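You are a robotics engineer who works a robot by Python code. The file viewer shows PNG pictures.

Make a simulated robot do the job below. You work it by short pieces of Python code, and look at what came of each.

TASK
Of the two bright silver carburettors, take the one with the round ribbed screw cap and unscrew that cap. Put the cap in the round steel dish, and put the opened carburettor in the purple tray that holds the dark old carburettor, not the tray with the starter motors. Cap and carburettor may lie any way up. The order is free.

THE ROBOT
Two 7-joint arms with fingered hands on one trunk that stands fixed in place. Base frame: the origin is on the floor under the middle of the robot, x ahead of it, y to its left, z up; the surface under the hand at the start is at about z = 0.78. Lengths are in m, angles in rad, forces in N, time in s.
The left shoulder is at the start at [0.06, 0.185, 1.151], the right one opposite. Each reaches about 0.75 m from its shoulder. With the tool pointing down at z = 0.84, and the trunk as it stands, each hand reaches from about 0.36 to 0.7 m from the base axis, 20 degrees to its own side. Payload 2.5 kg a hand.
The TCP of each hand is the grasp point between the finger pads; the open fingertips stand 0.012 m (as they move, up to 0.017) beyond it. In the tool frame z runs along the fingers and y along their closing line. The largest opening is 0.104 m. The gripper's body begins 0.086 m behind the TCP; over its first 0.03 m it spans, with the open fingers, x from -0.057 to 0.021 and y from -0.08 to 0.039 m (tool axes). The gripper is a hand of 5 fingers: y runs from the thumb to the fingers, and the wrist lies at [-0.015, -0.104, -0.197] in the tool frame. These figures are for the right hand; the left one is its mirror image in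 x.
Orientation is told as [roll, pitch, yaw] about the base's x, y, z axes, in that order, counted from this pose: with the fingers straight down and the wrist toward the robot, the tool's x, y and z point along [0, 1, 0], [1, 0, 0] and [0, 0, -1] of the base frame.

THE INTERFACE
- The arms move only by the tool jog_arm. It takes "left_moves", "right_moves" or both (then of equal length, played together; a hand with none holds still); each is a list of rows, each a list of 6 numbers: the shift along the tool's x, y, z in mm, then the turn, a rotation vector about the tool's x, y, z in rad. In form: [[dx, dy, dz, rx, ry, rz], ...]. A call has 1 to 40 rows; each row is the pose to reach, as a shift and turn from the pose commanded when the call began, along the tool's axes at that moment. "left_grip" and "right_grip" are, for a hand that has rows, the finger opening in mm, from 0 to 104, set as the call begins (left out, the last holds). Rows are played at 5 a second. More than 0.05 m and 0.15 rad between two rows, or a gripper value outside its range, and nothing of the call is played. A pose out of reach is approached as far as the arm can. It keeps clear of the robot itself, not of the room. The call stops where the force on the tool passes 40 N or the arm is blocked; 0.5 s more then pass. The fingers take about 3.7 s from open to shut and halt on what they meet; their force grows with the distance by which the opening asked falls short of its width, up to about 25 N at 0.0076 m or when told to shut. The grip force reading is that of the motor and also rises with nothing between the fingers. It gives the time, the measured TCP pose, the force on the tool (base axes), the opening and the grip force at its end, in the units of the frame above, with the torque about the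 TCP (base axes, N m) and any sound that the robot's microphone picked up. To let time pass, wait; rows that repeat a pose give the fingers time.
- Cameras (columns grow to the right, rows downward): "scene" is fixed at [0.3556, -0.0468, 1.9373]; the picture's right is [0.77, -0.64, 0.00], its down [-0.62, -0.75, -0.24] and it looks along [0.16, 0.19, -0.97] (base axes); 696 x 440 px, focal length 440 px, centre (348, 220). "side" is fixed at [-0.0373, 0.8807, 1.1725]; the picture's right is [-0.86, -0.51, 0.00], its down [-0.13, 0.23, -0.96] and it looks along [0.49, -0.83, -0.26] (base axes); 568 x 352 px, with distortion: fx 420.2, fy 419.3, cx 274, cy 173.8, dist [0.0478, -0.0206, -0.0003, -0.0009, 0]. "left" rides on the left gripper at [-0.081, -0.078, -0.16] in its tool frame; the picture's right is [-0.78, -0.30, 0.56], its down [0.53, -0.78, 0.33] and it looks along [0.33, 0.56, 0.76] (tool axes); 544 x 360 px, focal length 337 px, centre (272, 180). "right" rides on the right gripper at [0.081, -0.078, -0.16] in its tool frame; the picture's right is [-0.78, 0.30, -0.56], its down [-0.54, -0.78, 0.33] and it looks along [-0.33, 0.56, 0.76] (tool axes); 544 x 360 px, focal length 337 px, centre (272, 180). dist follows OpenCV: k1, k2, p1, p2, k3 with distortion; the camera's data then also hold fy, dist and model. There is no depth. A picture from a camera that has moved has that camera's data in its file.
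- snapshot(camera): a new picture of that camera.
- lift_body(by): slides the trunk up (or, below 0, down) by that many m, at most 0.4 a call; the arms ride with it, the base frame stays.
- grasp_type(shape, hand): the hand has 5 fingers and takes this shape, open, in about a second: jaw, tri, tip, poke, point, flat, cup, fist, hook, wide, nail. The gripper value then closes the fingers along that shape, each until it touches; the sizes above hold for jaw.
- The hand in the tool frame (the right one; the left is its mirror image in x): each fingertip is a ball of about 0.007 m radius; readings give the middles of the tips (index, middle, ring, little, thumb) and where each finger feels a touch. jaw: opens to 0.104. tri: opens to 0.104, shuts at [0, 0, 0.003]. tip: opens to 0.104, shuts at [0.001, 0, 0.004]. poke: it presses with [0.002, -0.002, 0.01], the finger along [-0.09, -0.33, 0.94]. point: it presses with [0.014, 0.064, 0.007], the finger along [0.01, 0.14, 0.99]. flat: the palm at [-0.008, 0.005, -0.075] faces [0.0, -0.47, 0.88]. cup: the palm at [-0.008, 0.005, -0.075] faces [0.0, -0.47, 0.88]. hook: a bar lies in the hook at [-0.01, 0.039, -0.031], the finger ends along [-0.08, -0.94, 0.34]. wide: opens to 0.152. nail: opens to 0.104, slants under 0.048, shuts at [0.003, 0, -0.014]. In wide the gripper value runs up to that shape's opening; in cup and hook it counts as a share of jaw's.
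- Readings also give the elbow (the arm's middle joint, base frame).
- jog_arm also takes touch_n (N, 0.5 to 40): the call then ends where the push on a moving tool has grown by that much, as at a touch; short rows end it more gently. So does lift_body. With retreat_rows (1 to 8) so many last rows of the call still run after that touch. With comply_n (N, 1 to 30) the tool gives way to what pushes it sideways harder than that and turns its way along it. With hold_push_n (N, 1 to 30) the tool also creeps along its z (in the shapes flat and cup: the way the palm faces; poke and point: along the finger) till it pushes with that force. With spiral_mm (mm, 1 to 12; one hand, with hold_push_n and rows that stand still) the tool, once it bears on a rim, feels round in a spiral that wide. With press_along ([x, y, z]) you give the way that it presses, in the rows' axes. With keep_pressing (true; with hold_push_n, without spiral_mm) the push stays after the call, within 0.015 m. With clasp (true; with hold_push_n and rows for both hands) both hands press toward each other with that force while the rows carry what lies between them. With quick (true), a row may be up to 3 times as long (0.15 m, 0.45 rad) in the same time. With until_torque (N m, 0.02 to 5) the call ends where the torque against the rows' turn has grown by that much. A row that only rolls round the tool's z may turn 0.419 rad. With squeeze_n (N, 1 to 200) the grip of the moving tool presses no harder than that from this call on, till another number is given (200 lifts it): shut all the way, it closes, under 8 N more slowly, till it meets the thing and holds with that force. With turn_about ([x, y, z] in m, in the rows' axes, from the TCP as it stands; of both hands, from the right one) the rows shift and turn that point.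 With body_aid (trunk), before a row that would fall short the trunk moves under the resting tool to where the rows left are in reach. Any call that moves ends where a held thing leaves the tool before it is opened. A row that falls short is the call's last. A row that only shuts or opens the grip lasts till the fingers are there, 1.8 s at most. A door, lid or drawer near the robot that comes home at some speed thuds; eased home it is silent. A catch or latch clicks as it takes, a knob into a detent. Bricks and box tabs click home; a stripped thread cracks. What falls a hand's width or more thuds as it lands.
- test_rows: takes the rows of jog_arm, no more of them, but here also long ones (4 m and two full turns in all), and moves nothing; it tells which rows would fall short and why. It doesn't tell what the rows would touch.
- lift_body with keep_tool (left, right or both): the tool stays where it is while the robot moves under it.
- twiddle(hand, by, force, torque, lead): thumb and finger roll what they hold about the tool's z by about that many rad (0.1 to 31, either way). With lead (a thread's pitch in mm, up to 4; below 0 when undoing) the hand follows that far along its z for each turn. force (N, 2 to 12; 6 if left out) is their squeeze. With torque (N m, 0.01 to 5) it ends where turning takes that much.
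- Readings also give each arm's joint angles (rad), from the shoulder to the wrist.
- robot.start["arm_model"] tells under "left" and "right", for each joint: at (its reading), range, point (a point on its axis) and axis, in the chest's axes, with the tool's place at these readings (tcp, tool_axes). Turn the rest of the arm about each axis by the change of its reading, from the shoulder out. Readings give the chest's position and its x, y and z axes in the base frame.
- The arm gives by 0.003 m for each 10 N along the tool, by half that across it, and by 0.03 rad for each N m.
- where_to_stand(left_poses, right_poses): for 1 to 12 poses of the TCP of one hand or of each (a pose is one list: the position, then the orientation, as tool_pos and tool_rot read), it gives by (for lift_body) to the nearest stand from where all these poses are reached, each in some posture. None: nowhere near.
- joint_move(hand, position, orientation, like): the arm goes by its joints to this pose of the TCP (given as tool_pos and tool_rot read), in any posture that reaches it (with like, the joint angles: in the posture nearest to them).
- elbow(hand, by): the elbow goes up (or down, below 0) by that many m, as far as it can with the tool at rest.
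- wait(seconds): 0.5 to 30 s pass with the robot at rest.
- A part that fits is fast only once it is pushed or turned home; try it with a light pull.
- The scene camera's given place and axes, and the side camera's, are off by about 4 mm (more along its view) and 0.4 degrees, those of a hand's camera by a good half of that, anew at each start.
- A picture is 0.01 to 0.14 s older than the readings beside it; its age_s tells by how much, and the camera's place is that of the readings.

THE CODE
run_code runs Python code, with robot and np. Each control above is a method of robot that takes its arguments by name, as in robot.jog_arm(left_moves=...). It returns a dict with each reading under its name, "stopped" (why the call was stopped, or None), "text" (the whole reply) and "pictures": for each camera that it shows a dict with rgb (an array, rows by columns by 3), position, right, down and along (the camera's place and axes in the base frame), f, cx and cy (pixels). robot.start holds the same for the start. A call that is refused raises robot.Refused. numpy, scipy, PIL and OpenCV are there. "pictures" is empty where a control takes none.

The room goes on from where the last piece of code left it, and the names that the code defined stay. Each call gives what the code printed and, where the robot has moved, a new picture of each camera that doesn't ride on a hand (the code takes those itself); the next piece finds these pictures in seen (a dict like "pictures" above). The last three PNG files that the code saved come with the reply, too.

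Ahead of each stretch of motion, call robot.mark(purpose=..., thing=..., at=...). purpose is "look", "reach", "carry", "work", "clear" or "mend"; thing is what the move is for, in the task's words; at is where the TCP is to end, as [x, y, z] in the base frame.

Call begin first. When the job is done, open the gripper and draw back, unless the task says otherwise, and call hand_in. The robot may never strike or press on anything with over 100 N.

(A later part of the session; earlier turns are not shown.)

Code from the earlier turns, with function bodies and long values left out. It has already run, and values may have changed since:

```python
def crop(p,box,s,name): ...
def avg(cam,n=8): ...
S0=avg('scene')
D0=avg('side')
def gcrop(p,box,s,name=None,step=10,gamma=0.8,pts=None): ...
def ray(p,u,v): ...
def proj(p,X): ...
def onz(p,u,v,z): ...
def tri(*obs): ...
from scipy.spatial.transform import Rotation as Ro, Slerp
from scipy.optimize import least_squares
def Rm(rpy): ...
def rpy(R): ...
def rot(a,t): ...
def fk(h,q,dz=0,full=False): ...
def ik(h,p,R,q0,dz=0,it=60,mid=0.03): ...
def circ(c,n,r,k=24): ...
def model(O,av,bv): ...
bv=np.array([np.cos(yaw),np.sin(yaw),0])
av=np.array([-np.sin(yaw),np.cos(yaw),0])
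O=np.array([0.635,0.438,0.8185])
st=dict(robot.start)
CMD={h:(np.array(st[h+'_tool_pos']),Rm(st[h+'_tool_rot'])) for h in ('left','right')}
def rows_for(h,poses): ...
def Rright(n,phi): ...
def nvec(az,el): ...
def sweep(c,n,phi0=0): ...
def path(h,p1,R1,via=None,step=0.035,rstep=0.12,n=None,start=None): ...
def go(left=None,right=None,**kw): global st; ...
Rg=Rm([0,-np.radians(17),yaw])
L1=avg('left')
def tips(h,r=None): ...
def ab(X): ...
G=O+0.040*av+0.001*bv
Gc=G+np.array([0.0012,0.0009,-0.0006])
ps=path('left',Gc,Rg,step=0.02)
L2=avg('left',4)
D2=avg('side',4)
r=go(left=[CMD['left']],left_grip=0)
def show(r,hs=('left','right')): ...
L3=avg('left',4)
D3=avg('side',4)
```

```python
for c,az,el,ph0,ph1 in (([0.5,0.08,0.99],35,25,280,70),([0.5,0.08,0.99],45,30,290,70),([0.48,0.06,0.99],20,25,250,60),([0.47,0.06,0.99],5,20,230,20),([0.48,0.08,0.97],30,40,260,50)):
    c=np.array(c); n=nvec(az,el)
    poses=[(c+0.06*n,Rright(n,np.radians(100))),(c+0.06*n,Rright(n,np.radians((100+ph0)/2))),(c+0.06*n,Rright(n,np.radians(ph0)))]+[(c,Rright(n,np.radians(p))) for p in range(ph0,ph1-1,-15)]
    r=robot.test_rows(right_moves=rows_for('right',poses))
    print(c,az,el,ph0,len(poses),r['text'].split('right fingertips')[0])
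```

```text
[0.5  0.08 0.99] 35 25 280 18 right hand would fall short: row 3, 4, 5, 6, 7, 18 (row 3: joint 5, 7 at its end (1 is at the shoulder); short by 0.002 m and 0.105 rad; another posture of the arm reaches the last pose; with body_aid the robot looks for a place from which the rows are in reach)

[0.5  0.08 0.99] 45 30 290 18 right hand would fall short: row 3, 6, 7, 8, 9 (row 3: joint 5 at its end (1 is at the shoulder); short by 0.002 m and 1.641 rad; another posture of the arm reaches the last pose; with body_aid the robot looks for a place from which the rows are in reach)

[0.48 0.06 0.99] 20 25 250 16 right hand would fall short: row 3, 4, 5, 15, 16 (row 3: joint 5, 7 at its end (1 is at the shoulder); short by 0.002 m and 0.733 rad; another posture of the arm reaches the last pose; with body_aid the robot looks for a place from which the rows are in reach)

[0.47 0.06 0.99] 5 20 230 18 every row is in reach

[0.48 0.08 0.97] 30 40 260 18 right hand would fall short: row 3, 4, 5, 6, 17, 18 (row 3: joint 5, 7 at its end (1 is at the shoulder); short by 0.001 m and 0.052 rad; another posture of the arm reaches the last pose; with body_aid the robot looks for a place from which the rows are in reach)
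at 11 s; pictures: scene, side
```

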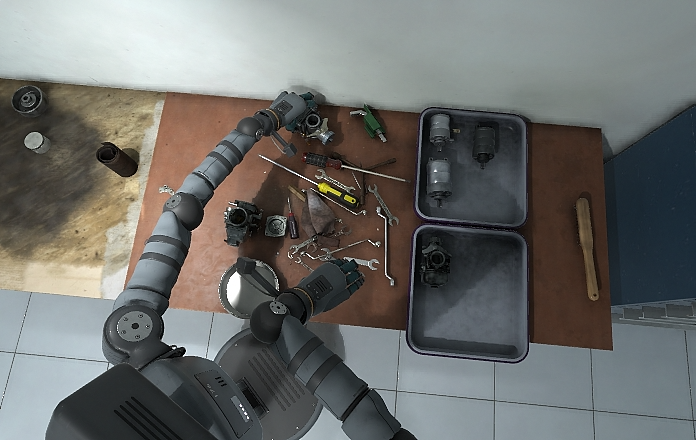

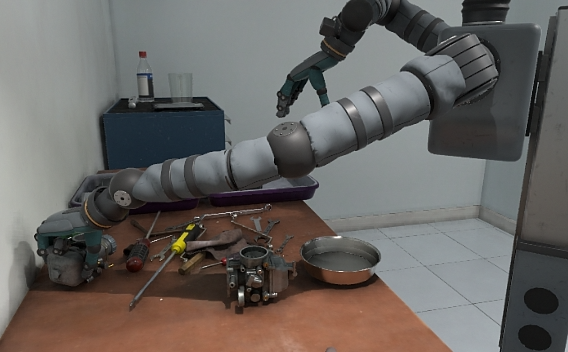

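```python
for c,az,el,ph0,ph1 in (([0.5,0.08,0.99],35,25,280,85),([0.52,0.08,0.99],45,30,290,80),([0.52,0.08,0.97],45,35,350,80),([0.48,0.06,0.99],20,25,260,80),([0.47,0.06,0.99],5,20,240,15),([0.45,0.08,0.97],0,30,240,15),([0.45,0.08,0.97],0,45,230,5)):
    c=np.array(c); n=nvec(az,el)
    poses=[(c+0.09*n,Rright(n,np.radians(200))),(c+0.06*n,Rright(n,np.radians(ph0)))]+[(c,Rright(n,np.radians(p))) for p in range(ph0,ph1-1,-15)]
    r=robot.test_rows(right_moves=rows_for('right',poses))
    print(c,az,el,ph0,len(poses),r['text'].split('right fingertips')[0])
    o=sweep(c,n,200)
    if o: print('   ',[(k,o[k][[1,3,4,5,6]].round(1).tolist()) for k in sorted(o)[::3] if ph1-20<k<ph0+20])
```

```text
[0.5  0.08 0.99] 35 25 280 16 right hand would fall short: row 2, 3, 4, 5, 6 (row 2: joint 5, 7 at its end (1 is at the shoulder); short by 0.002 m and 0.105 rad; another posture of the arm reaches the last pose; with body_aid the robot looks for a place from which the rows are in reach)

    [(95, [0.2, 2.0, -2.8, 1.3, 0.4]), (140, [0.3, 1.9, -2.1, 1.1, 0.4]), (185, [0.4, 1.6, -1.5, 1.0, 0.4]), (230, [0.4, 1.4, -1.1, 1.0, 0.4]), (275, [0.5, 1.3, -0.7, 0.9, 0.6])]
[0.52 0.08 0.99] 45 30 290 17 right hand would fall short: row 5, 6, 7, 8 (row 5: joint 5, 7 at its end (1 is at the shoulder); short by 0.001 m and 0.14 rad; another posture of the arm reaches the last pose; with body_aid the robot looks for a place from which the rows are in reach)

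    [(80, [-0.0, 1.9, -2.7, 1.3, 0.3]), (125, [0.1, 1.7, -2.1, 1.2, 0.4]), (170, [0.2, 1.5, -1.7, 1.1, 0.5]), (215, [0.3, 1.4, -1.3, 1.0, 0.6]), (260, [0.5, 1.4, -1.0, 0.8, 0.8]), (305, [0.6, 1.5, -0.7, 0.4, 1.1])]
[0.52 0.08 0.97] 45 35 350 21 right hand would fall short: row 2, 3, 4, 5, 6, 7, 8, 9, 10, 11, 12 (row 2: joint 5 at its end (1 is at the shoulder); short by 0.008 m and 1.03 rad; another posture of the arm reaches the last pose; with body_aid the robot looks for a place from which the rows are in reach)

    [(80, [-0.0, 1.9, -2.6, 1.3, 0.2]), (125, [0.0, 1.7, -2.1, 1.2, 0.3]), (170, [0.1, 1.4, -1.6, 1.2, 0.4]), (215, [0.3, 1.3, -1.2, 1.1, 0.6]), (260, [0.4, 1.3, -1.0, 0.9, 0.9]), (305, [0.5, 1.5, -0.8, 0.4, 1.2]), (350, [0.6, 1.7, -0.6, -0.2, 1.4])]
[0.48 0.06 0.99] 20 25 260 15 right hand would fall short: row 2, 3, 4, 14, 15 (row 2: joint 5, 7 at its end (1 is at the shoulder); short by 0.004 m and 0.559 rad; another posture of the arm reaches the last pose; with body_aid the robot looks for a place from which the rows are in reach)

    [(110, [0.5, 2.1, -2.7, 1.0, 0.0]), (155, [0.5, 1.9, -1.8, 0.9, 0.0]), (200, [0.5, 1.5, -1.2, 1.1, -0.0]), (245, [0.4, 1.2, -0.7, 1.2, 0.2])]
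[0.47 0.06 0.99] 5 20 240 18 every row is in reach

    [(35, [0.7, 1.6, -2.6, -0.4, -2.0]), (80, [0.7, 2.0, -2.8, 0.4, -1.3]), (125, [0.7, 2.0, -2.3, 0.7, -0.4]), (170, [0.6, 1.7, -1.4, 0.9, -0.5]), (215, [0.4, 1.2, -0.9, 1.3, -0.4])]
[0.45 0.08 0.97] 0 30 240 18 every row is in reach

    [(35, [0.7, 1.7, -2.6, -0.3, -2.0]), (80, [0.7, 2.0, -2.8, 0.5, -1.2]), (125, [0.5, 2.0, -2.2, 0.8, -0.5]), (170, [0.4, 1.7, -1.4, 1.0, -0.5]), (215, [0.3, 1.2, -0.9, 1.4, -0.3])]
[0.45 0.08 0.97] 0 45 230 18 every row is in reach

    [(-10, [0.4, 1.3, -2.7, -0.9, -2.2]), (35, [0.7, 1.8, -2.7, -0.1, -1.8]), (80, [0.6, 2.0, -2.7, 0.6, -0.9]), (125, [0.4, 1.9, -2.0, 1.0, -0.6]), (170, [0.2, 1.5, -1.4, 1.3, -0.4]), (215, [0.1, 1.0, -1.0, 1.6, -0.2])]
at 11 s; pictures: scene, side
```

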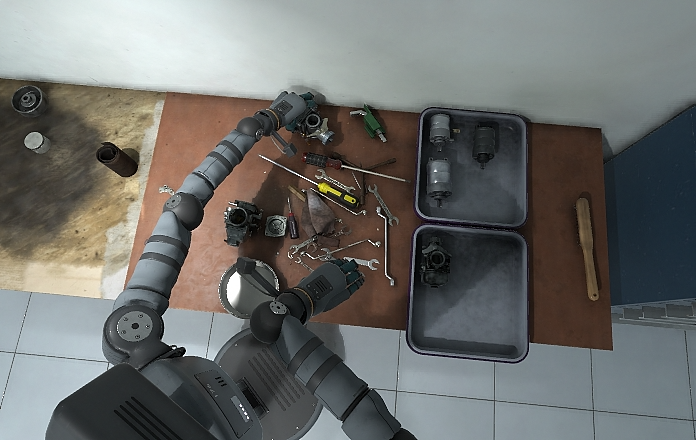

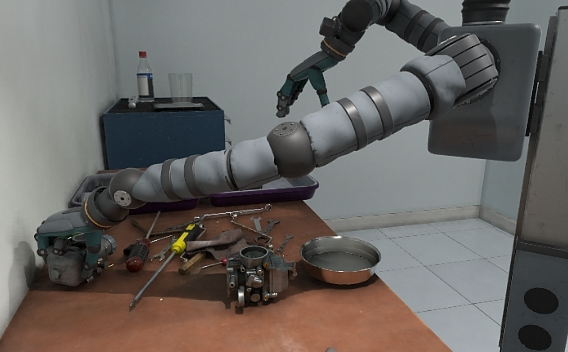

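```python
def rows_for(h,poses):
    p0,R0=CMD[h]; out=[]; prev=np.zeros(3)
    for p,R in poses:
        v=Ro.from_matrix(R0.T@R).as_rotvec(); a=np.linalg.norm(v)
        if a>1e-6:
            v=min([v/a*(a+2*np.pi*k) for k in(-1,0,1)],key=lambda w:np.linalg.norm(w-prev))
        prev=v; out.append(list(map(float,np.r_[1000*R0.T@(p-p0),v])))
    return out
for c,az,el,ph0,ph1 in (([0.5,0.08,0.99],35,25,300,85),([0.52,0.08,0.99],45,30,300,80),([0.5,0.10,0.97],45,35,330,75),([0.48,0.12,0.96],40,40,300,75),([0.48,0.06,0.99],20,25,280,80)):
    c=np.array(c); n=nvec(az,el)
    poses=[(c+0.09*n,Rright(n,np.radians(200))),(c+0.06*n,Rright(n,np.radians(ph0)))]+[(c,Rright(n,np.radians(p))) for p in range(ph0,ph1-1,-15)]
    r=robot.test_rows(right_moves=rows_for('right',poses))
    print(c,az,el,ph0,len(poses),r['text'].split('right fingertips')[0])
    o=sweep(c,n,200)
    if o: print('   ',[(k,o[k][[1,3,4,5,6]].round(1).tolist()) for k in sorted(o)[::3] if ph1-20<k<ph0+20])
```

```text
[0.5  0.08 0.99] 35 25 300 17 every row is in reach

    [(95, [0.2, 2.0, -2.8, 1.3, 0.4]), (140, [0.3, 1.9, -2.1, 1.1, 0.4]), (185, [0.4, 1.6, -1.5, 1.0, 0.4]), (230, [0.4, 1.4, -1.1, 1.0, 0.4]), (275, [0.5, 1.3, -0.7, 0.9, 0.6])]
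[0.52 0.08 0.99] 45 30 300 17 every row is in reach

    [(80, [-0.0, 1.9, -2.7, 1.3, 0.3]), (125, [0.1, 1.7, -2.1, 1.2, 0.4]), (170, [0.2, 1.5, -1.7, 1.1, 0.5]), (215, [0.3, 1.4, -1.3, 1.0, 0.6]), (260, [0.5, 1.4, -1.0, 0.8, 0.8]), (305, [0.6, 1.5, -0.7, 0.4, 1.1])]
[0.5  0.1  0.97] 45 35 330 20 every row is in reach

    [(65, [-0.1, 1.9, -2.8, 1.4, 0.2]), (110, [-0.1, 1.8, -2.2, 1.3, 0.3]), (155, [0.0, 1.5, -1.7, 1.2, 0.5]), (200, [0.2, 1.4, -1.4, 1.1, 0.6]), (245, [0.3, 1.4, -1.1, 0.9, 0.9]), (290, [0.5, 1.5, -0.9, 0.5, 1.2]), (335, [0.6, 1.7, -0.8, -0.1, 1.5])]
[0.48 0.12 0.96] 40 40 300 18 every row is in reach

    [(65, [-0.1, 1.9, -2.8, 1.3, 0.1]), (110, [-0.1, 1.7, -2.1, 1.3, 0.2]), (155, [-0.0, 1.5, -1.7, 1.2, 0.4]), (200, [0.1, 1.3, -1.3, 1.2, 0.5]), (245, [0.2, 1.3, -1.1, 1.0, 0.9]), (290, [0.4, 1.5, -0.9, 0.6, 1.2])]
[0.48 0.06 0.99] 20 25 280 16 right hand would fall short: row 15, 16 (row 15: joint 5 at its end (1 is at the shoulder); short by 0.0 m and 0.052 rad; another posture of the arm reaches the last pose; with body_aid the robot looks for a place from which the rows are in reach)

    [(110, [0.5, 2.1, -2.7, 1.0, 0.0]), (155, [0.5, 1.9, -1.8, 0.9, 0.0]), (200, [0.5, 1.5, -1.2, 1.1, -0.0]), (245, [0.4, 1.2, -0.7, 1.2, 0.2]), (290, [0.5, 1.1, -0.4, 1.2, 0.5])]
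at 11 s; pictures: scene, side
```

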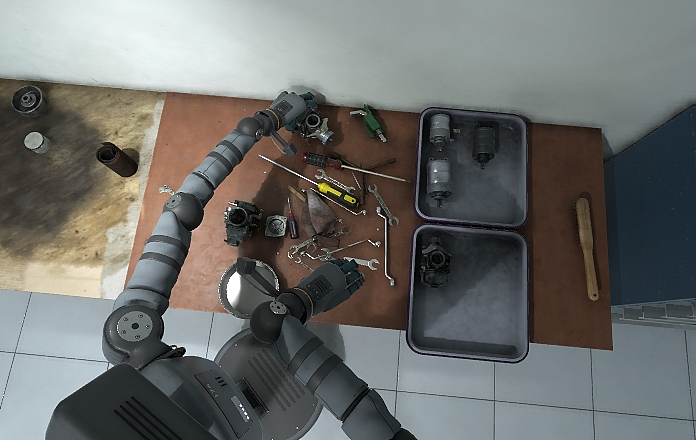

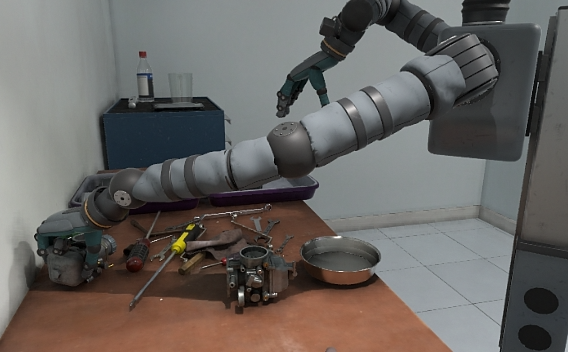

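```python
def Rleft(n,psi):
    x=-np.array(n); z=np.array([0,0,-1.]); z=z-x*(x@z); z/=np.linalg.norm(z); y=np.cross(z,x)
    return np.c_[x,y,z]@rot([1,0,0],-psi)
print((Rleft(-av,np.radians(17))-Rg).round(3))
cH=np.array([0.50,0.10,0.975]); nH=nvec(38,40)
RH=Rleft(nH,np.radians(42)); pH=cH-0.09*nH
p0=CMD['left'][0]
up=p0+np.array([-0.012,-0.008,0.055])
ps=path('left',up,Rg,via=[p0+[0,0,0.03]],step=0.014)
ps2=path('left',pH,RH,via=[up+[-0.03,-0.05,0.07]],start=ps[-1])
print(robot.test_rows(left_moves=rows_for('left',ps+ps2))['text'])
robot.mark(purpose='carry',thing='silver carburettor with the ribbed screw cap',at=[float(x) for x in pH])
r=go(left=ps); show(r,['left'])
L4=avg('left',4);D4=avg('side',4)
gcrop(L4,(200,100,544,360),3,'a.png',20,gamma=0.7,pts=tips('left'))
gcrop(D4,(10,160,150,310),7,'c.png',20,gamma=0.7,pts=tips('left'));
```

```text
[[0. 0. 0.]
 [0. 0. 0.]
 [0. 0. 0.]]
every row is in reach
left fingertips at the last pose, as now bent (base frame): [[0.57, 0.141, 0.94], [0.577, 0.151, 0.928], [0.533, 0.216, 0.933], [0.537, 0.228, 0.929], [0.509, 0.155, 0.897]]
left err mm [-1.  -0.1  1.6] rad [0.002 0.001 0.003]
t: 13.3
left_tool_pos: [0.6159, 0.4701, 0.876]
left_tool_rot: [0.002, -0.295, 0.206]
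left_ft_force: [0.1, 0.3, -4.2]
left_ft_torque: [0.09, -0.02, 0.01]
left_width: 0.0526
left_finger_force: 25.2
left_shape: tri
left_fingertips: [[-0.0095, 0.0358, 0.0035], [0.009, 0.0349, 0.0033], [0.0259, -0.0051, -0.0652], [0.037, -0.0067, -0.0696], [-0.0003, -0.0382, 0.0037]]
left_touch: [[-0.0086, 0.0335, 0.0005], [0.0084, 0.0299, 0.0024], -, -, [0.0006, -0.0347, 0.0037]]
left_joint angles: [1.004, 0.976, -0.993, 0.929, 1.129, -0.52, 0.169]
left_elbow: [0.2033, 0.3981, 1.0723]
left joints allow a turn about the tool's z of: [0.0, 0.0]
at 13 s; pictures: scene, side, a.png, c.png
```

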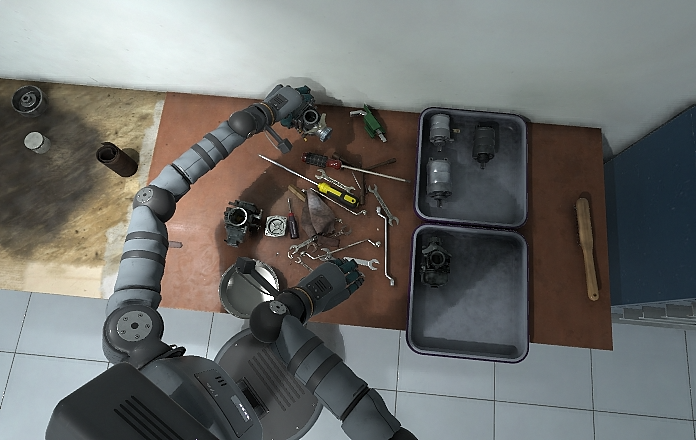

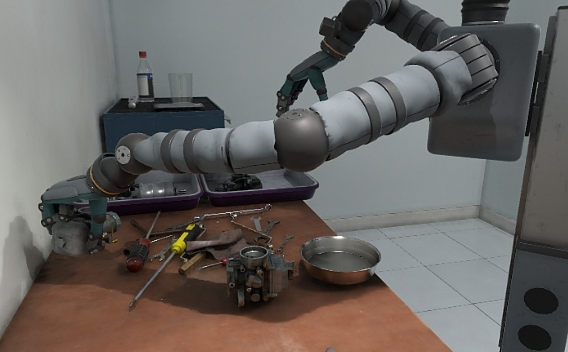

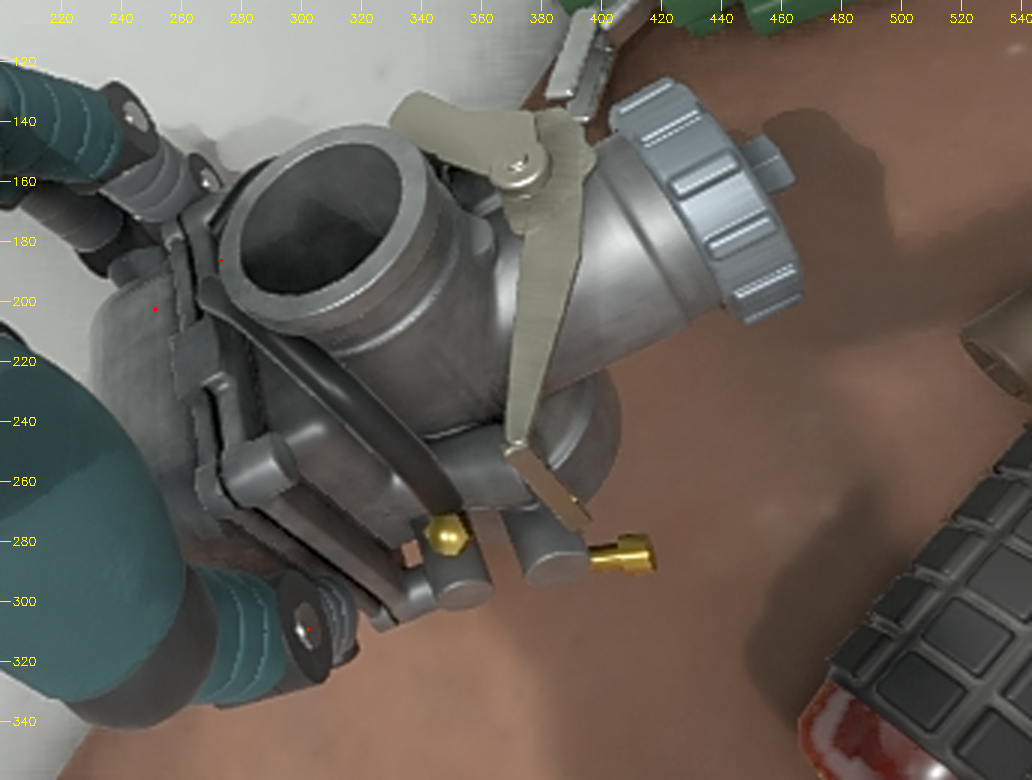

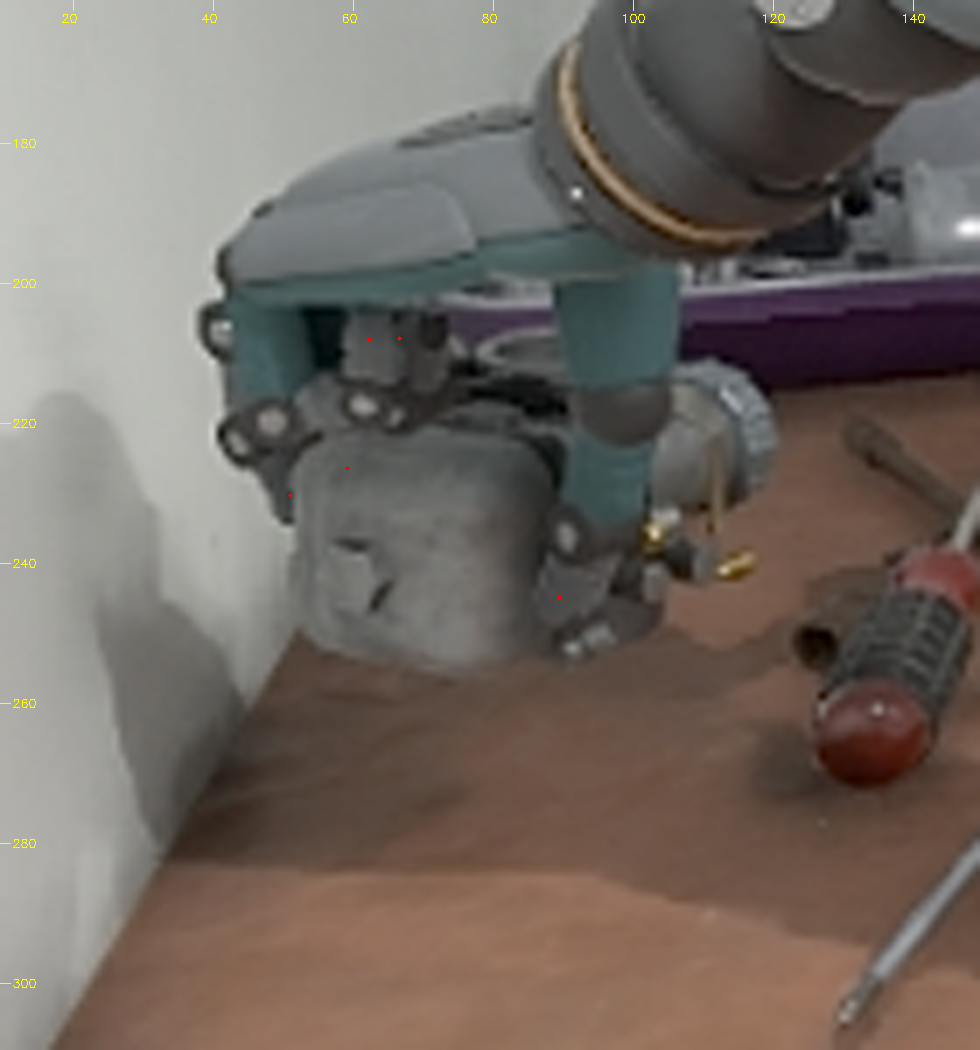

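```python
c1=lambda X,Y:(230+X/4.5-.5,140+Y/4.5-.5); c2=lambda X,Y:(200+X/3-.5,100+Y/3-.5)
F={'bore':((547,310),(295,217)),'screw':((704,651),(438,528)),'pivot':((762,238),(491,150)),'lever':((775,560),(487,435)),'pipe':((936,668),(650,541)),'nip':((1062,217),(765,132)),'idle':((726,717),(463,587)),'idle2':((827,685),(552,558)),'levfar':((638,141),(402,85))}
W={}
for k,(a,b) in F.items():
    X,e=tri((L1,*c1(*a)),(L2,*c2(*b))); W[k]=X; print(k,ab(X),e)
L5=avg('left',4)
print(np.abs(L5['rgb'].astype(float)-L4['rgb'])[120:300,280:470].mean())
def pnp(p,obs,x0):
    ks=list(obs)
    def f(x):
        R=Ro.from_rotvec(x[:3]).as_matrix()
        return np.concatenate([proj(p,R@(W[k]-O)+x[3:])-obs[k] for k in ks])
    s=least_squares(f,x0); return Ro.from_rotvec(s.x[:3]).as_matrix(),s.x[3:],np.abs(s.fun).max()
obs={k:c2(*v) for k,v in dict(bore=(322,221),screw=(447,535),pivot=(519,165),lever=(517,447),pipe=(655,552),nip=(781,157),idle=(466,595),idle2=(555,566),levfar=(418,92)).items()}
Rc,tc,e=pnp(L4,obs,np.r_[0,0,0,O+[-0.012,-0.008,0.055]])
pl=np.array(st['left_tool_pos']);Rl=Rm(st['left_tool_rot'])
capW=O-0.0505*av
cT=Rl.T@(Rc@(capW-O)+tc-pl); nT=Rl.T@(Rc@-av)
print(e,np.degrees(Ro.from_matrix(Rc).as_rotvec()),cT,nT)
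```

```text
bore [0.003  0.007  0.8493] [0.0001, 0.0001]
screw [ 0.0134 -0.0271  0.8038] [0.0003, 0.0003]
pivot [-0.0278  0.0097  0.8355] [0.0002, 0.0002]
lever [-0.0063 -0.0311  0.8251] [0.0, 0.0]
pipe [-0.0113 -0.0285  0.7709] [0.0, 0.0]
nip [-0.0641  0.006   0.8093] [0.0004, 0.0004]
idle [ 0.0181 -0.0304  0.7891] [0.0003, 0.0003]
idle2 [ 0.0031 -0.0294  0.7826] [0.0002, 0.0002]
levfar [-0.0186  0.0439  0.8322] [0.0003, 0.0003]
0.4464717348927875
1.630632732147319 [ 3.8799193  -0.92211735  0.21383207] [-0.09300923 -0.00407901  0.00642358] [-0.99811708 -0.01050485  0.06043135]
at 13 s; pictures: none, as the robot has not moved
```

```python
FX={'bore':[(S0,312.8,119.5),(D0,82.3,236.7)],'screw':[(S0,303.5,134),(D0,97.3,262)],'pivot':[(S0,322,128.5),(D0,94.5,238)],'lever':[(S0,307.5,135.5),(D0,105.3,246.7)],'pipe':[(S0,309.7,143.5),(D0,112.7,264)],'idle':[(D0,98.5,269.8)],'idle2':[(D0,104.8,265)],'levfar':[(S0,325.5,116.7)]}
for k,(a,b) in F.items():
    if k in FX:
        X,e=tri((L1,*c1(*a)),(L2,*c2(*b)),*FX[k]); X=onz(L2,*c2(*b),X[2]+0.0005)
    else: X=onz(L2,*c2(*b),0.8185)
    if k=='levfar': X=onz(L2,*c2(*b),0.840)
    W[k]=X; print(k,ab(X),e)
capW=onz(L2,*c2(694,178),0.8185); print('cap',ab(capW))
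Rc,tc,e=pnp(L4,obs,np.r_[0,0,0,O+[-0.012,-0.008,0.055]])
cT=Rl.T@(Rc@(capW-O)+tc-pl); nT=Rl.T@(Rc@-av)
print(e,np.degrees(Ro.from_matrix(Rc).as_rotvec()),cT,nT)
cH=np.array([0.50,0.10,1.00]); nH=nvec(38,43)
fix=Ro.align_vectors([[-1,0,0]],[nT])[0].as_matrix()
RH=Rleft(nH,np.radians(48))@fix; pH=cH-RH@cT
up=CMD['left'][0]
PH0=285
psL=path('left',pH,RH,via=[up+[-0.03,-0.06,0.08]],n=30)
psR=path('right',cH+0.07*nH,Rright(nH,np.radians(PH0)),via=[[0.42,0.0,1.07]],n=30)
print(np.round(rows_for('right',psR)[-1],2),np.round(rows_for('left',psL)[-1],2))
print(robot.test_rows(left_moves=rows_for('left',psL),right_moves=rows_for('right',psR))['text'])
for h,ps in (('left',psL),('right',psR)):
    q=st[h+'_joint angles']
    for i,(p,R) in enumerate(ps):
        q,e=ik(h,p,R,q,it=20); f=fk(h,q,full=True)
        if i%4==1: print(h,i,q.round(2),round(e,4),'tcp',p.round(2),'elb',f[2][3].round(2),'wr',f[2][5].round(2),'cam',(p+R@[0.081*(1 if h=='right' else -1),-0.078,-0.16]).round(2))
```

```text
bore [ 1.000e-04 -1.800e-03  8.563e-01] [0.0013, 0.0006, 0.0009, 0.0]
screw [ 0.0093 -0.0348  0.8154] [0.0021, 0.0004, 0.0019, 0.0007]
pivot [-0.0288  0.0021  0.8422] [0.0028, 0.0011, 0.0028, 0.0013]
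lever [-0.0097 -0.0398  0.8372] [0.0019, 0.0005, 0.0018, 0.0004]
pipe [-0.0162 -0.0433  0.7998] [0.0025, 0.0008, 0.0015, 0.0023]
nip [-0.063  -0.0024  0.8185] [0.0025, 0.0008, 0.0015, 0.0023]
idle [ 0.0132 -0.0382  0.8026] [0.0017, 0.0002, 0.0018]
idle2 [-0.0026 -0.0414  0.8044] [0.0013, 0.0007, 0.0006]
levfar [-0.0204  0.0331  0.84  ] [0.0012, 0.0021, 0.0019]
cap [-0.051  -0.003   0.8185]
1.0090408730183071 [ 4.5256241  -1.12158732  0.13743509] [-0.09220773 -0.00593245  0.00643069] [-0.9974435  -0.01442425  0.06998865]
[ 2.26 90.98  8.16 -0.98 -0.2  -2.07] [-2.9525e+02 -1.1076e+02 -1.0182e+02 -1.4000e-01 -1.1000e+00  3.2000e-01]
every row is in reach
left fingertips at the last pose, as now bent (base frame): [[0.572, 0.144, 0.964], [0.579, 0.154, 0.951], [0.534, 0.221, 0.948], [0.537, 0.231, 0.941], [0.513, 0.15, 0.919]]
right fingertips at the last pose, as now bent (base frame): [[0.428, 0.101, 1.052], [0.438, 0.108, 1.063], [0.446, 0.112, 1.078], [0.448, 0.105, 1.101], [0.507, 0.017, 1.035]]
left 1 [ 1.01  0.98 -0.97  0.91  1.24 -0.52  0.08] 0.0 tcp [0.61 0.46 0.88] elb [0.21 0.4  1.07] wr [0.45 0.45 1.04] cam [0.51 0.36 1.02]
left 5 [ 0.95  1.06 -0.92  1.07  1.38 -0.54  0.05] 0.0 tcp [0.6  0.43 0.91] elb [0.19 0.41 1.08] wr [0.44 0.45 1.06] cam [0.49 0.36 1.04]
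left 9 [ 0.87  1.13 -0.86  1.23  1.57 -0.51  0.01] 0.0 tcp [0.59 0.39 0.92] elb [0.17 0.42 1.08] wr [0.42 0.44 1.06] cam [0.46 0.34 1.06]
left 13 [ 0.75  1.15 -0.77  1.35  1.79 -0.47 -0.11] 0.0 tcp [0.58 0.34 0.94] elb [0.15 0.42 1.07] wr [0.41 0.42 1.05] cam [0.44 0.32 1.07]
left 17 [ 0.59  1.09 -0.61  1.43  1.98 -0.45 -0.27] 0.0 tcp [0.57 0.28 0.94] elb [0.15 0.42 1.05] wr [0.4  0.4  1.03] cam [0.42 0.3  1.07]
left 21 [ 0.45  0.95 -0.44  1.46  2.07 -0.51 -0.41] 0.0 tcp [0.56 0.23 0.94] elb [0.15 0.4  1.01] wr [0.4  0.38 1.01] cam [0.41 0.28 1.06]
left 25 [ 0.38  0.77 -0.3   1.45  2.08 -0.6  -0.5 ] 0.0 tcp [0.55 0.18 0.94] elb [0.15 0.37 0.97] wr [0.41 0.35 0.98] cam [0.4  0.26 1.04]
left 29 [ 0.35  0.63 -0.21  1.42  2.06 -0.69 -0.56] 0.0 tcp [0.55 0.15 0.94] elb [0.15 0.34 0.95] wr [0.41 0.33 0.96] cam [0.4  0.25 1.03]
right 1 [ 2.14  0.2  -1.68  2.   -1.74  1.46 -1.4 ] 0.0 tcp [0.38 0.05 1.06] elb [ 0.29 -0.22  1.29] wr [0.27 0.03 1.25] cam [0.29 0.13 1.21]
right 5 [ 2.14  0.32 -1.71  2.13 -1.89  1.32 -1.56] 0.0 tcp [0.39 0.04 1.06] elb [ 0.28 -0.25  1.29] wr [ 0.27 -0.    1.24] cam [0.27 0.1  1.2 ]
right 9 [ 2.09  0.49 -1.75  2.24 -2.09  1.13 -1.82] 0.0 tcp [0.4  0.03 1.06] elb [ 0.28 -0.3   1.27] wr [ 0.27 -0.04  1.23] cam [0.25 0.05 1.18]
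right 13 [ 2.02  0.67 -1.79  2.25 -2.21  0.81 -2.22] 0.0 tcp [0.42 0.03 1.06] elb [ 0.26 -0.34  1.24] wr [ 0.3  -0.09  1.21] cam [ 0.25 -0.    1.16]
right 17 [ 2.08  0.72 -1.98  2.13 -2.11  0.35 -2.7 ] 0.0001 tcp [0.44 0.03 1.06] elb [ 0.25 -0.35  1.25] wr [ 0.34 -0.12  1.19] cam [ 0.28 -0.05  1.13]
right 21 [ 2.29  0.54 -2.37  1.94 -2.35 -0.23 -2.63] 0.0001 tcp [0.45 0.04 1.05] elb [ 0.25 -0.31  1.3 ] wr [ 0.38 -0.13  1.18] cam [ 0.32 -0.09  1.11]
right 25 [ 2.2   0.48 -2.37  1.73 -2.63 -0.52 -2.6 ] 0.0 tcp [0.46 0.05 1.05] elb [ 0.27 -0.3   1.28] wr [ 0.43 -0.13  1.17] cam [ 0.36 -0.11  1.09]
right 29 [ 2.14  0.41 -2.36  1.56 -2.72 -0.73 -2.67] 0.0 tcp [0.47 0.06 1.05] elb [ 0.28 -0.28  1.28] wr [ 0.46 -0.13  1.17] cam [ 0.4  -0.12  1.08]
at 13 s; pictures: scene, side
```

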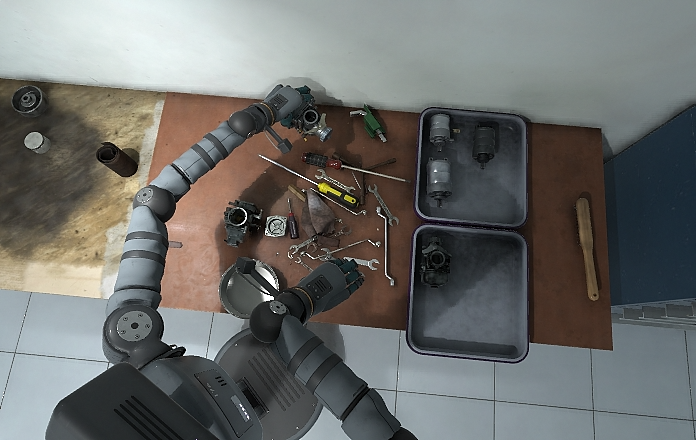

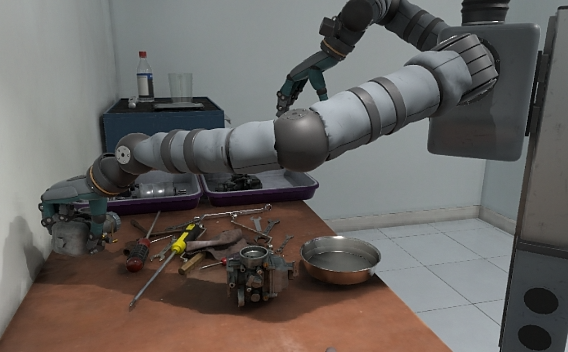

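```python
def rollpath(h,p1,R1,sign,via=None,n=36,ease=0.3):
    p0,R0=CMD[h]; base=path(h,p1,R0,via=via,n=n)
    ax=np.cross(R0[:,2],R1[:,2]); an=np.arctan2(np.linalg.norm(ax),R0[:,2]@R1[:,2])
    Q=(rot(ax,an)@R0).T@R1; th=np.arctan2(Q[1,0],Q[0,0])
    if sign and th*sign<0: th+=sign*2*np.pi
    out=[]
    for k in range(1,n+1):
        t=k/n; u=(1-ease)*t+ease*(3*t*t-2*t**3)
        out.append((base[k-1][0],rot(ax,an*u)@R0@rot([0,0,1],th*u)))
    return out
PH0=280
psL=path('left',pH,RH,via=[up+[-0.03,-0.06,0.08]],n=33)
psR=rollpath('right',cH+0.06*nH,Rright(nH,np.radians(PH0)),1,via=[[0.42,0.02,1.05]],n=33)
rr=np.array(rows_for('right',psR)); print(np.linalg.norm(np.diff(rr[:,3:],axis=0),axis=1).max(), max(Ro.from_matrix(a[1].T@b[1]).magnitude() for a,b in zip(psR,psR[1:])))
print(robot.test_rows(left_moves=rows_for('left',psL),right_moves=rows_for('right',psR))['text'].split('\n')[0])
tr=psR[2::3]+[(cH,Rright(nH,np.radians(p))) for p in range(PH0,69,-15)]
tl=psL[2::3]; tl+= [psL[-1]]*(len(tr)-len(tl))
print(len(tr),robot.test_rows(left_moves=rows_for('left',tl),right_moves=rows_for('right',tr))['text'].split('\n')[0])
q=st['right_joint angles']
for i,(p,R) in enumerate(tr):
    q,e=ik('right',p,R,q,it=20); f=fk('right',q,full=True)
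    print(i,q.round(2),round(e,4),'tcp',p.round(2),'elb',f[2][3].round(2),'wr',f[2][5].round(2),'cam',(p+R@[0.081,-0.078,-0.16]).round(2))
```

```text
0.14322880862797327 0.14156850883481356
every row is in reach
26 every row is in reach
0 [ 2.15  0.09 -1.7   1.9  -1.65  1.6  -1.07] 0.0 tcp [0.38 0.05 1.06] elb [ 0.29 -0.19  1.3 ] wr [0.27 0.06 1.25] cam [0.32 0.15 1.22]
1 [ 2.18  0.02 -1.74  1.81 -1.56  1.67 -0.79] 0.0 tcp [0.39 0.05 1.05] elb [ 0.28 -0.17  1.3 ] wr [0.28 0.08 1.25] cam [0.36 0.14 1.22]
2 [ 2.18 -0.03 -1.78  1.67 -1.43  1.72 -0.52] 0.0 tcp [0.4  0.04 1.05] elb [ 0.28 -0.16  1.3 ] wr [0.3  0.09 1.25] cam [0.4  0.13 1.23]
3 [ 2.17 -0.06 -1.83  1.51 -1.27  1.74 -0.27] 0.0 tcp [0.41 0.04 1.05] elb [ 0.28 -0.15  1.3 ] wr [0.34 0.1  1.26] cam [0.44 0.1  1.24]
4 [ 2.13 -0.05 -1.85  1.35 -1.12  1.74 -0.04] 0.0 tcp [0.42 0.04 1.05] elb [ 0.29 -0.15  1.29] wr [0.38 0.09 1.27] cam [0.48 0.05 1.24]
5 [ 2.08 -0.01 -1.86  1.22 -0.97  1.69  0.2 ] 0.0 tcp [0.43 0.04 1.05] elb [ 0.3  -0.16  1.28] wr [0.42 0.06 1.27] cam [ 0.5  -0.    1.23]
6 [ 2.02  0.08 -1.84  1.16 -0.84  1.6   0.43] 0.0 tcp [0.44 0.05 1.05] elb [ 0.31 -0.19  1.26] wr [0.45 0.02 1.27] cam [ 0.5  -0.05  1.21]
7 [ 1.95  0.19 -1.8   1.19 -0.74  1.44  0.65] 0.0 tcp [0.45 0.05 1.04] elb [ 0.31 -0.22  1.25] wr [ 0.47 -0.02  1.25] cam [ 0.48 -0.09  1.17]
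8 [ 1.88  0.33 -1.77  1.27 -0.66  1.24  0.83] 0.0 tcp [0.46 0.06 1.04] elb [ 0.31 -0.25  1.23] wr [ 0.48 -0.06  1.23] cam [ 0.46 -0.11  1.14]
9 [ 1.8   0.45 -1.73  1.39 -0.59  1.02  0.98] 0.0 tcp [0.47 0.06 1.04] elb [ 0.31 -0.28  1.2 ] wr [ 0.48 -0.09  1.2 ] cam [ 0.44 -0.12  1.11]
10 [ 1.71  0.55 -1.7   1.49 -0.53  0.8   1.08] 0.0 tcp [0.47 0.07 1.04] elb [ 0.3  -0.31  1.18] wr [ 0.47 -0.11  1.17] cam [ 0.41 -0.12  1.08]
11 [ 1.6   0.38 -1.68  1.28 -0.54  0.81  0.99] 0.0 tcp [0.5 0.1 1. ] elb [ 0.32 -0.27  1.15] wr [ 0.49 -0.08  1.13] cam [ 0.44 -0.08  1.04]
12 [ 1.64  0.3  -1.69  1.18 -0.62  0.97  0.86] 0.0 tcp [0.5 0.1 1. ] elb [ 0.32 -0.25  1.17] wr [ 0.5  -0.06  1.15] cam [ 0.46 -0.08  1.06]
13 [ 1.69  0.22 -1.7   1.11 -0.71  1.1   0.73] 0.0 tcp [0.5 0.1 1. ] elb [ 0.33 -0.23  1.18] wr [ 0.51 -0.04  1.17] cam [ 0.49 -0.08  1.07]
14 [ 1.73  0.16 -1.72  1.06 -0.8   1.2   0.61] 0.0 tcp [0.5 0.1 1. ] elb [ 0.33 -0.21  1.19] wr [ 0.5  -0.02  1.19] cam [ 0.51 -0.07  1.09]
15 [ 1.78  0.1  -1.75  1.06 -0.9   1.26  0.49] 0.0 tcp [0.5 0.1 1. ] elb [ 0.33 -0.19  1.2 ] wr [0.49 0.   1.2 ] cam [ 0.52 -0.06  1.11]
16 [ 1.82  0.06 -1.78  1.09 -1.01  1.29  0.38] 0.0 tcp [0.5 0.1 1. ] elb [ 0.32 -0.18  1.21] wr [0.48 0.02 1.21] cam [ 0.53 -0.04  1.14]
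17 [ 1.87  0.03 -1.81  1.15 -1.13  1.29  0.28] 0.0 tcp [0.5 0.1 1. ] elb [ 0.32 -0.17  1.23] wr [0.46 0.04 1.21] cam [ 0.53 -0.02  1.16]
18 [ 1.91  0.01 -1.85  1.24 -1.26  1.28  0.21] 0.0 tcp [0.5 0.1 1. ] elb [ 0.32 -0.17  1.24] wr [0.44 0.06 1.21] cam [0.52 0.01 1.17]
19 [ 1.95 -0.   -1.89  1.35 -1.4   1.26  0.15] 0.0 tcp [0.5 0.1 1. ] elb [ 0.31 -0.17  1.24] wr [0.41 0.07 1.2 ] cam [0.51 0.03 1.18]
20 [ 1.99 -0.01 -1.93  1.46 -1.55  1.23  0.1 ] 0.0 tcp [0.5 0.1 1. ] elb [ 0.31 -0.16  1.25] wr [0.39 0.07 1.19] cam [0.49 0.05 1.19]
21 [ 2.02 -0.02 -1.98  1.58 -1.73  1.2   0.07] 0.0 tcp [0.5 0.1 1. ] elb [ 0.31 -0.16  1.26] wr [0.36 0.07 1.18] cam [0.47 0.07 1.19]
22 [ 2.04 -0.02 -2.03  1.69 -1.93  1.18  0.04] 0.0 tcp [0.5 0.1 1. ] elb [ 0.3  -0.16  1.26] wr [0.34 0.06 1.16] cam [0.44 0.09 1.19]
23 [ 2.05 -0.01 -2.09  1.79 -2.15  1.17  0.02] 0.0 tcp [0.5 0.1 1. ] elb [ 0.3  -0.17  1.27] wr [0.33 0.05 1.14] cam [0.42 0.1  1.18]
24 [ 2.06  0.   -2.16  1.87 -2.38  1.17 -0.02] 0.0001 tcp [0.5 0.1 1. ] elb [ 0.3  -0.17  1.27] wr [0.32 0.04 1.12] cam [0.39 0.1  1.16]
25 [ 2.05  0.03 -2.24  1.93 -2.63  1.16 -0.08] 0.0001 tcp [0.5 0.1 1. ] elb [ 0.31 -0.18  1.26] wr [0.32 0.02 1.1 ] cam [0.37 0.1  1.15]
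at 13 s; pictures: scene, side
```

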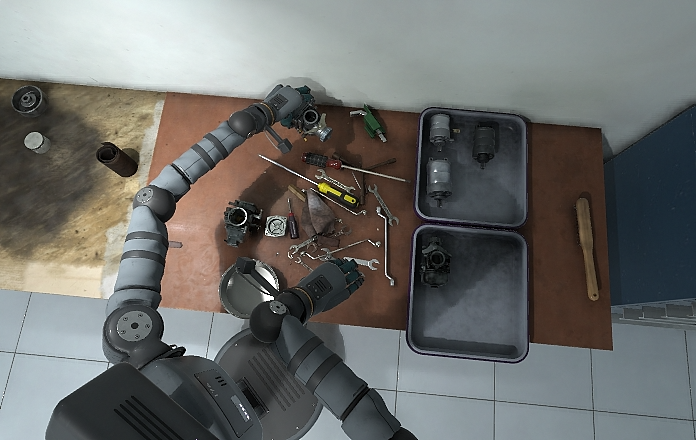

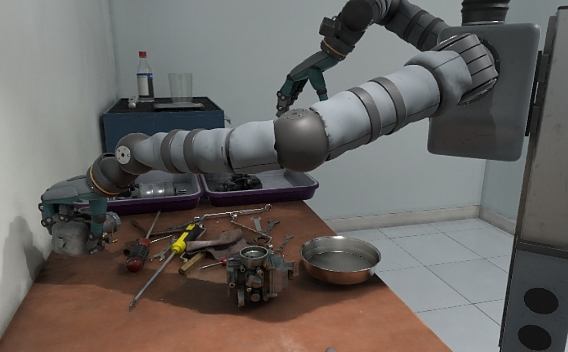

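```python
print(min(np.linalg.norm(a[0]+a[1]@cT-b[0]) for a,b in zip(psL,psR)))
robot.mark(purpose='carry',thing='silver carburettor with the ribbed screw cap',at=[float(x) for x in pH])
robot.grasp_type(shape='tri',hand='right')
r=go(left=psL,right=psR,right_grip=62); show(r)
L5=avg('left',4);R5=avg('right',4);S5=avg('scene',4);D5=avg('side',4)
gcrop(L5,(200,100,544,360),3,'a.png',20,gamma=0.7,pts=tips('left')+tips('right'))
gcrop(R5,(100,100,444,360),3,'b.png',20,gamma=0.7,pts=tips('left')+tips('right'));
gcrop(L5,(0,0,544,360),2,'c.png',50,gamma=0.7,pts=tips('left')+tips('right'));
```

```text
0.059999999999999915
left err mm [-1.2  0.2  1.7] rad [-0.002  0.005 -0.004]
right err mm [ 0.7  0.4 -0.6] rad [-0.003  0.001  0.001]
t: 22.0
left_tool_pos: [0.5443, 0.1534, 0.9411]
left_tool_rot: [-1.021, -0.56, -0.001]
left_ft_force: [-0.5, -0.9, -4.0]
left_ft_torque: [0.06, -0.02, -0.03]
left_width: 0.0525
left_finger_force: 25.1
left_shape: tri
left_fingertips: [[-0.0095, 0.0358, 0.0035], [0.0091, 0.0347, 0.004], [0.0244, -0.0043, -0.0647], [0.037, -0.0067, -0.0696], [0.0007, -0.0375, 0.0031]]
left_touch: [[-0.0092, 0.0333, 0.0018], [0.0083, 0.0306, 0.0036], -, -, [0.0005, -0.0339, 0.0038]]
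left_joint angles: [0.38, 0.763, -0.401, 1.464, 2.304, -0.546, -0.677]
left_elbow: [0.149, 0.3664, 0.9708]
right_tool_pos: [0.4737, 0.0658, 1.0403]
right_tool_rot: [-0.812, -0.13, 2.36]
right_ft_force: [0.4, 0.0, 0.4]
right_ft_torque: [-0.01, -0.01, 0.02]
right_width: 0.0611
right_finger_force: 0.0
right_shape: tri
right_fingertips: [[0.0098, 0.038, 0.004], [-0.0092, 0.0379, 0.0045], [-0.0248, -0.007, -0.0551], [-0.0362, -0.0076, -0.0616], [0.0001, -0.0394, 0.0029]]
right_joint angles: [1.628, 0.564, -1.571, 1.52, -0.67, 0.838, 1.166]
right_elbow: [0.2992, -0.3154, 1.1683]
left joints allow a turn about the tool's z of: [1.047, -0.349]
right joints allow a turn about the tool's z of: [3.84, -3.84]
at 22 s; pictures: scene, side, a.png, b.png, c.png
```

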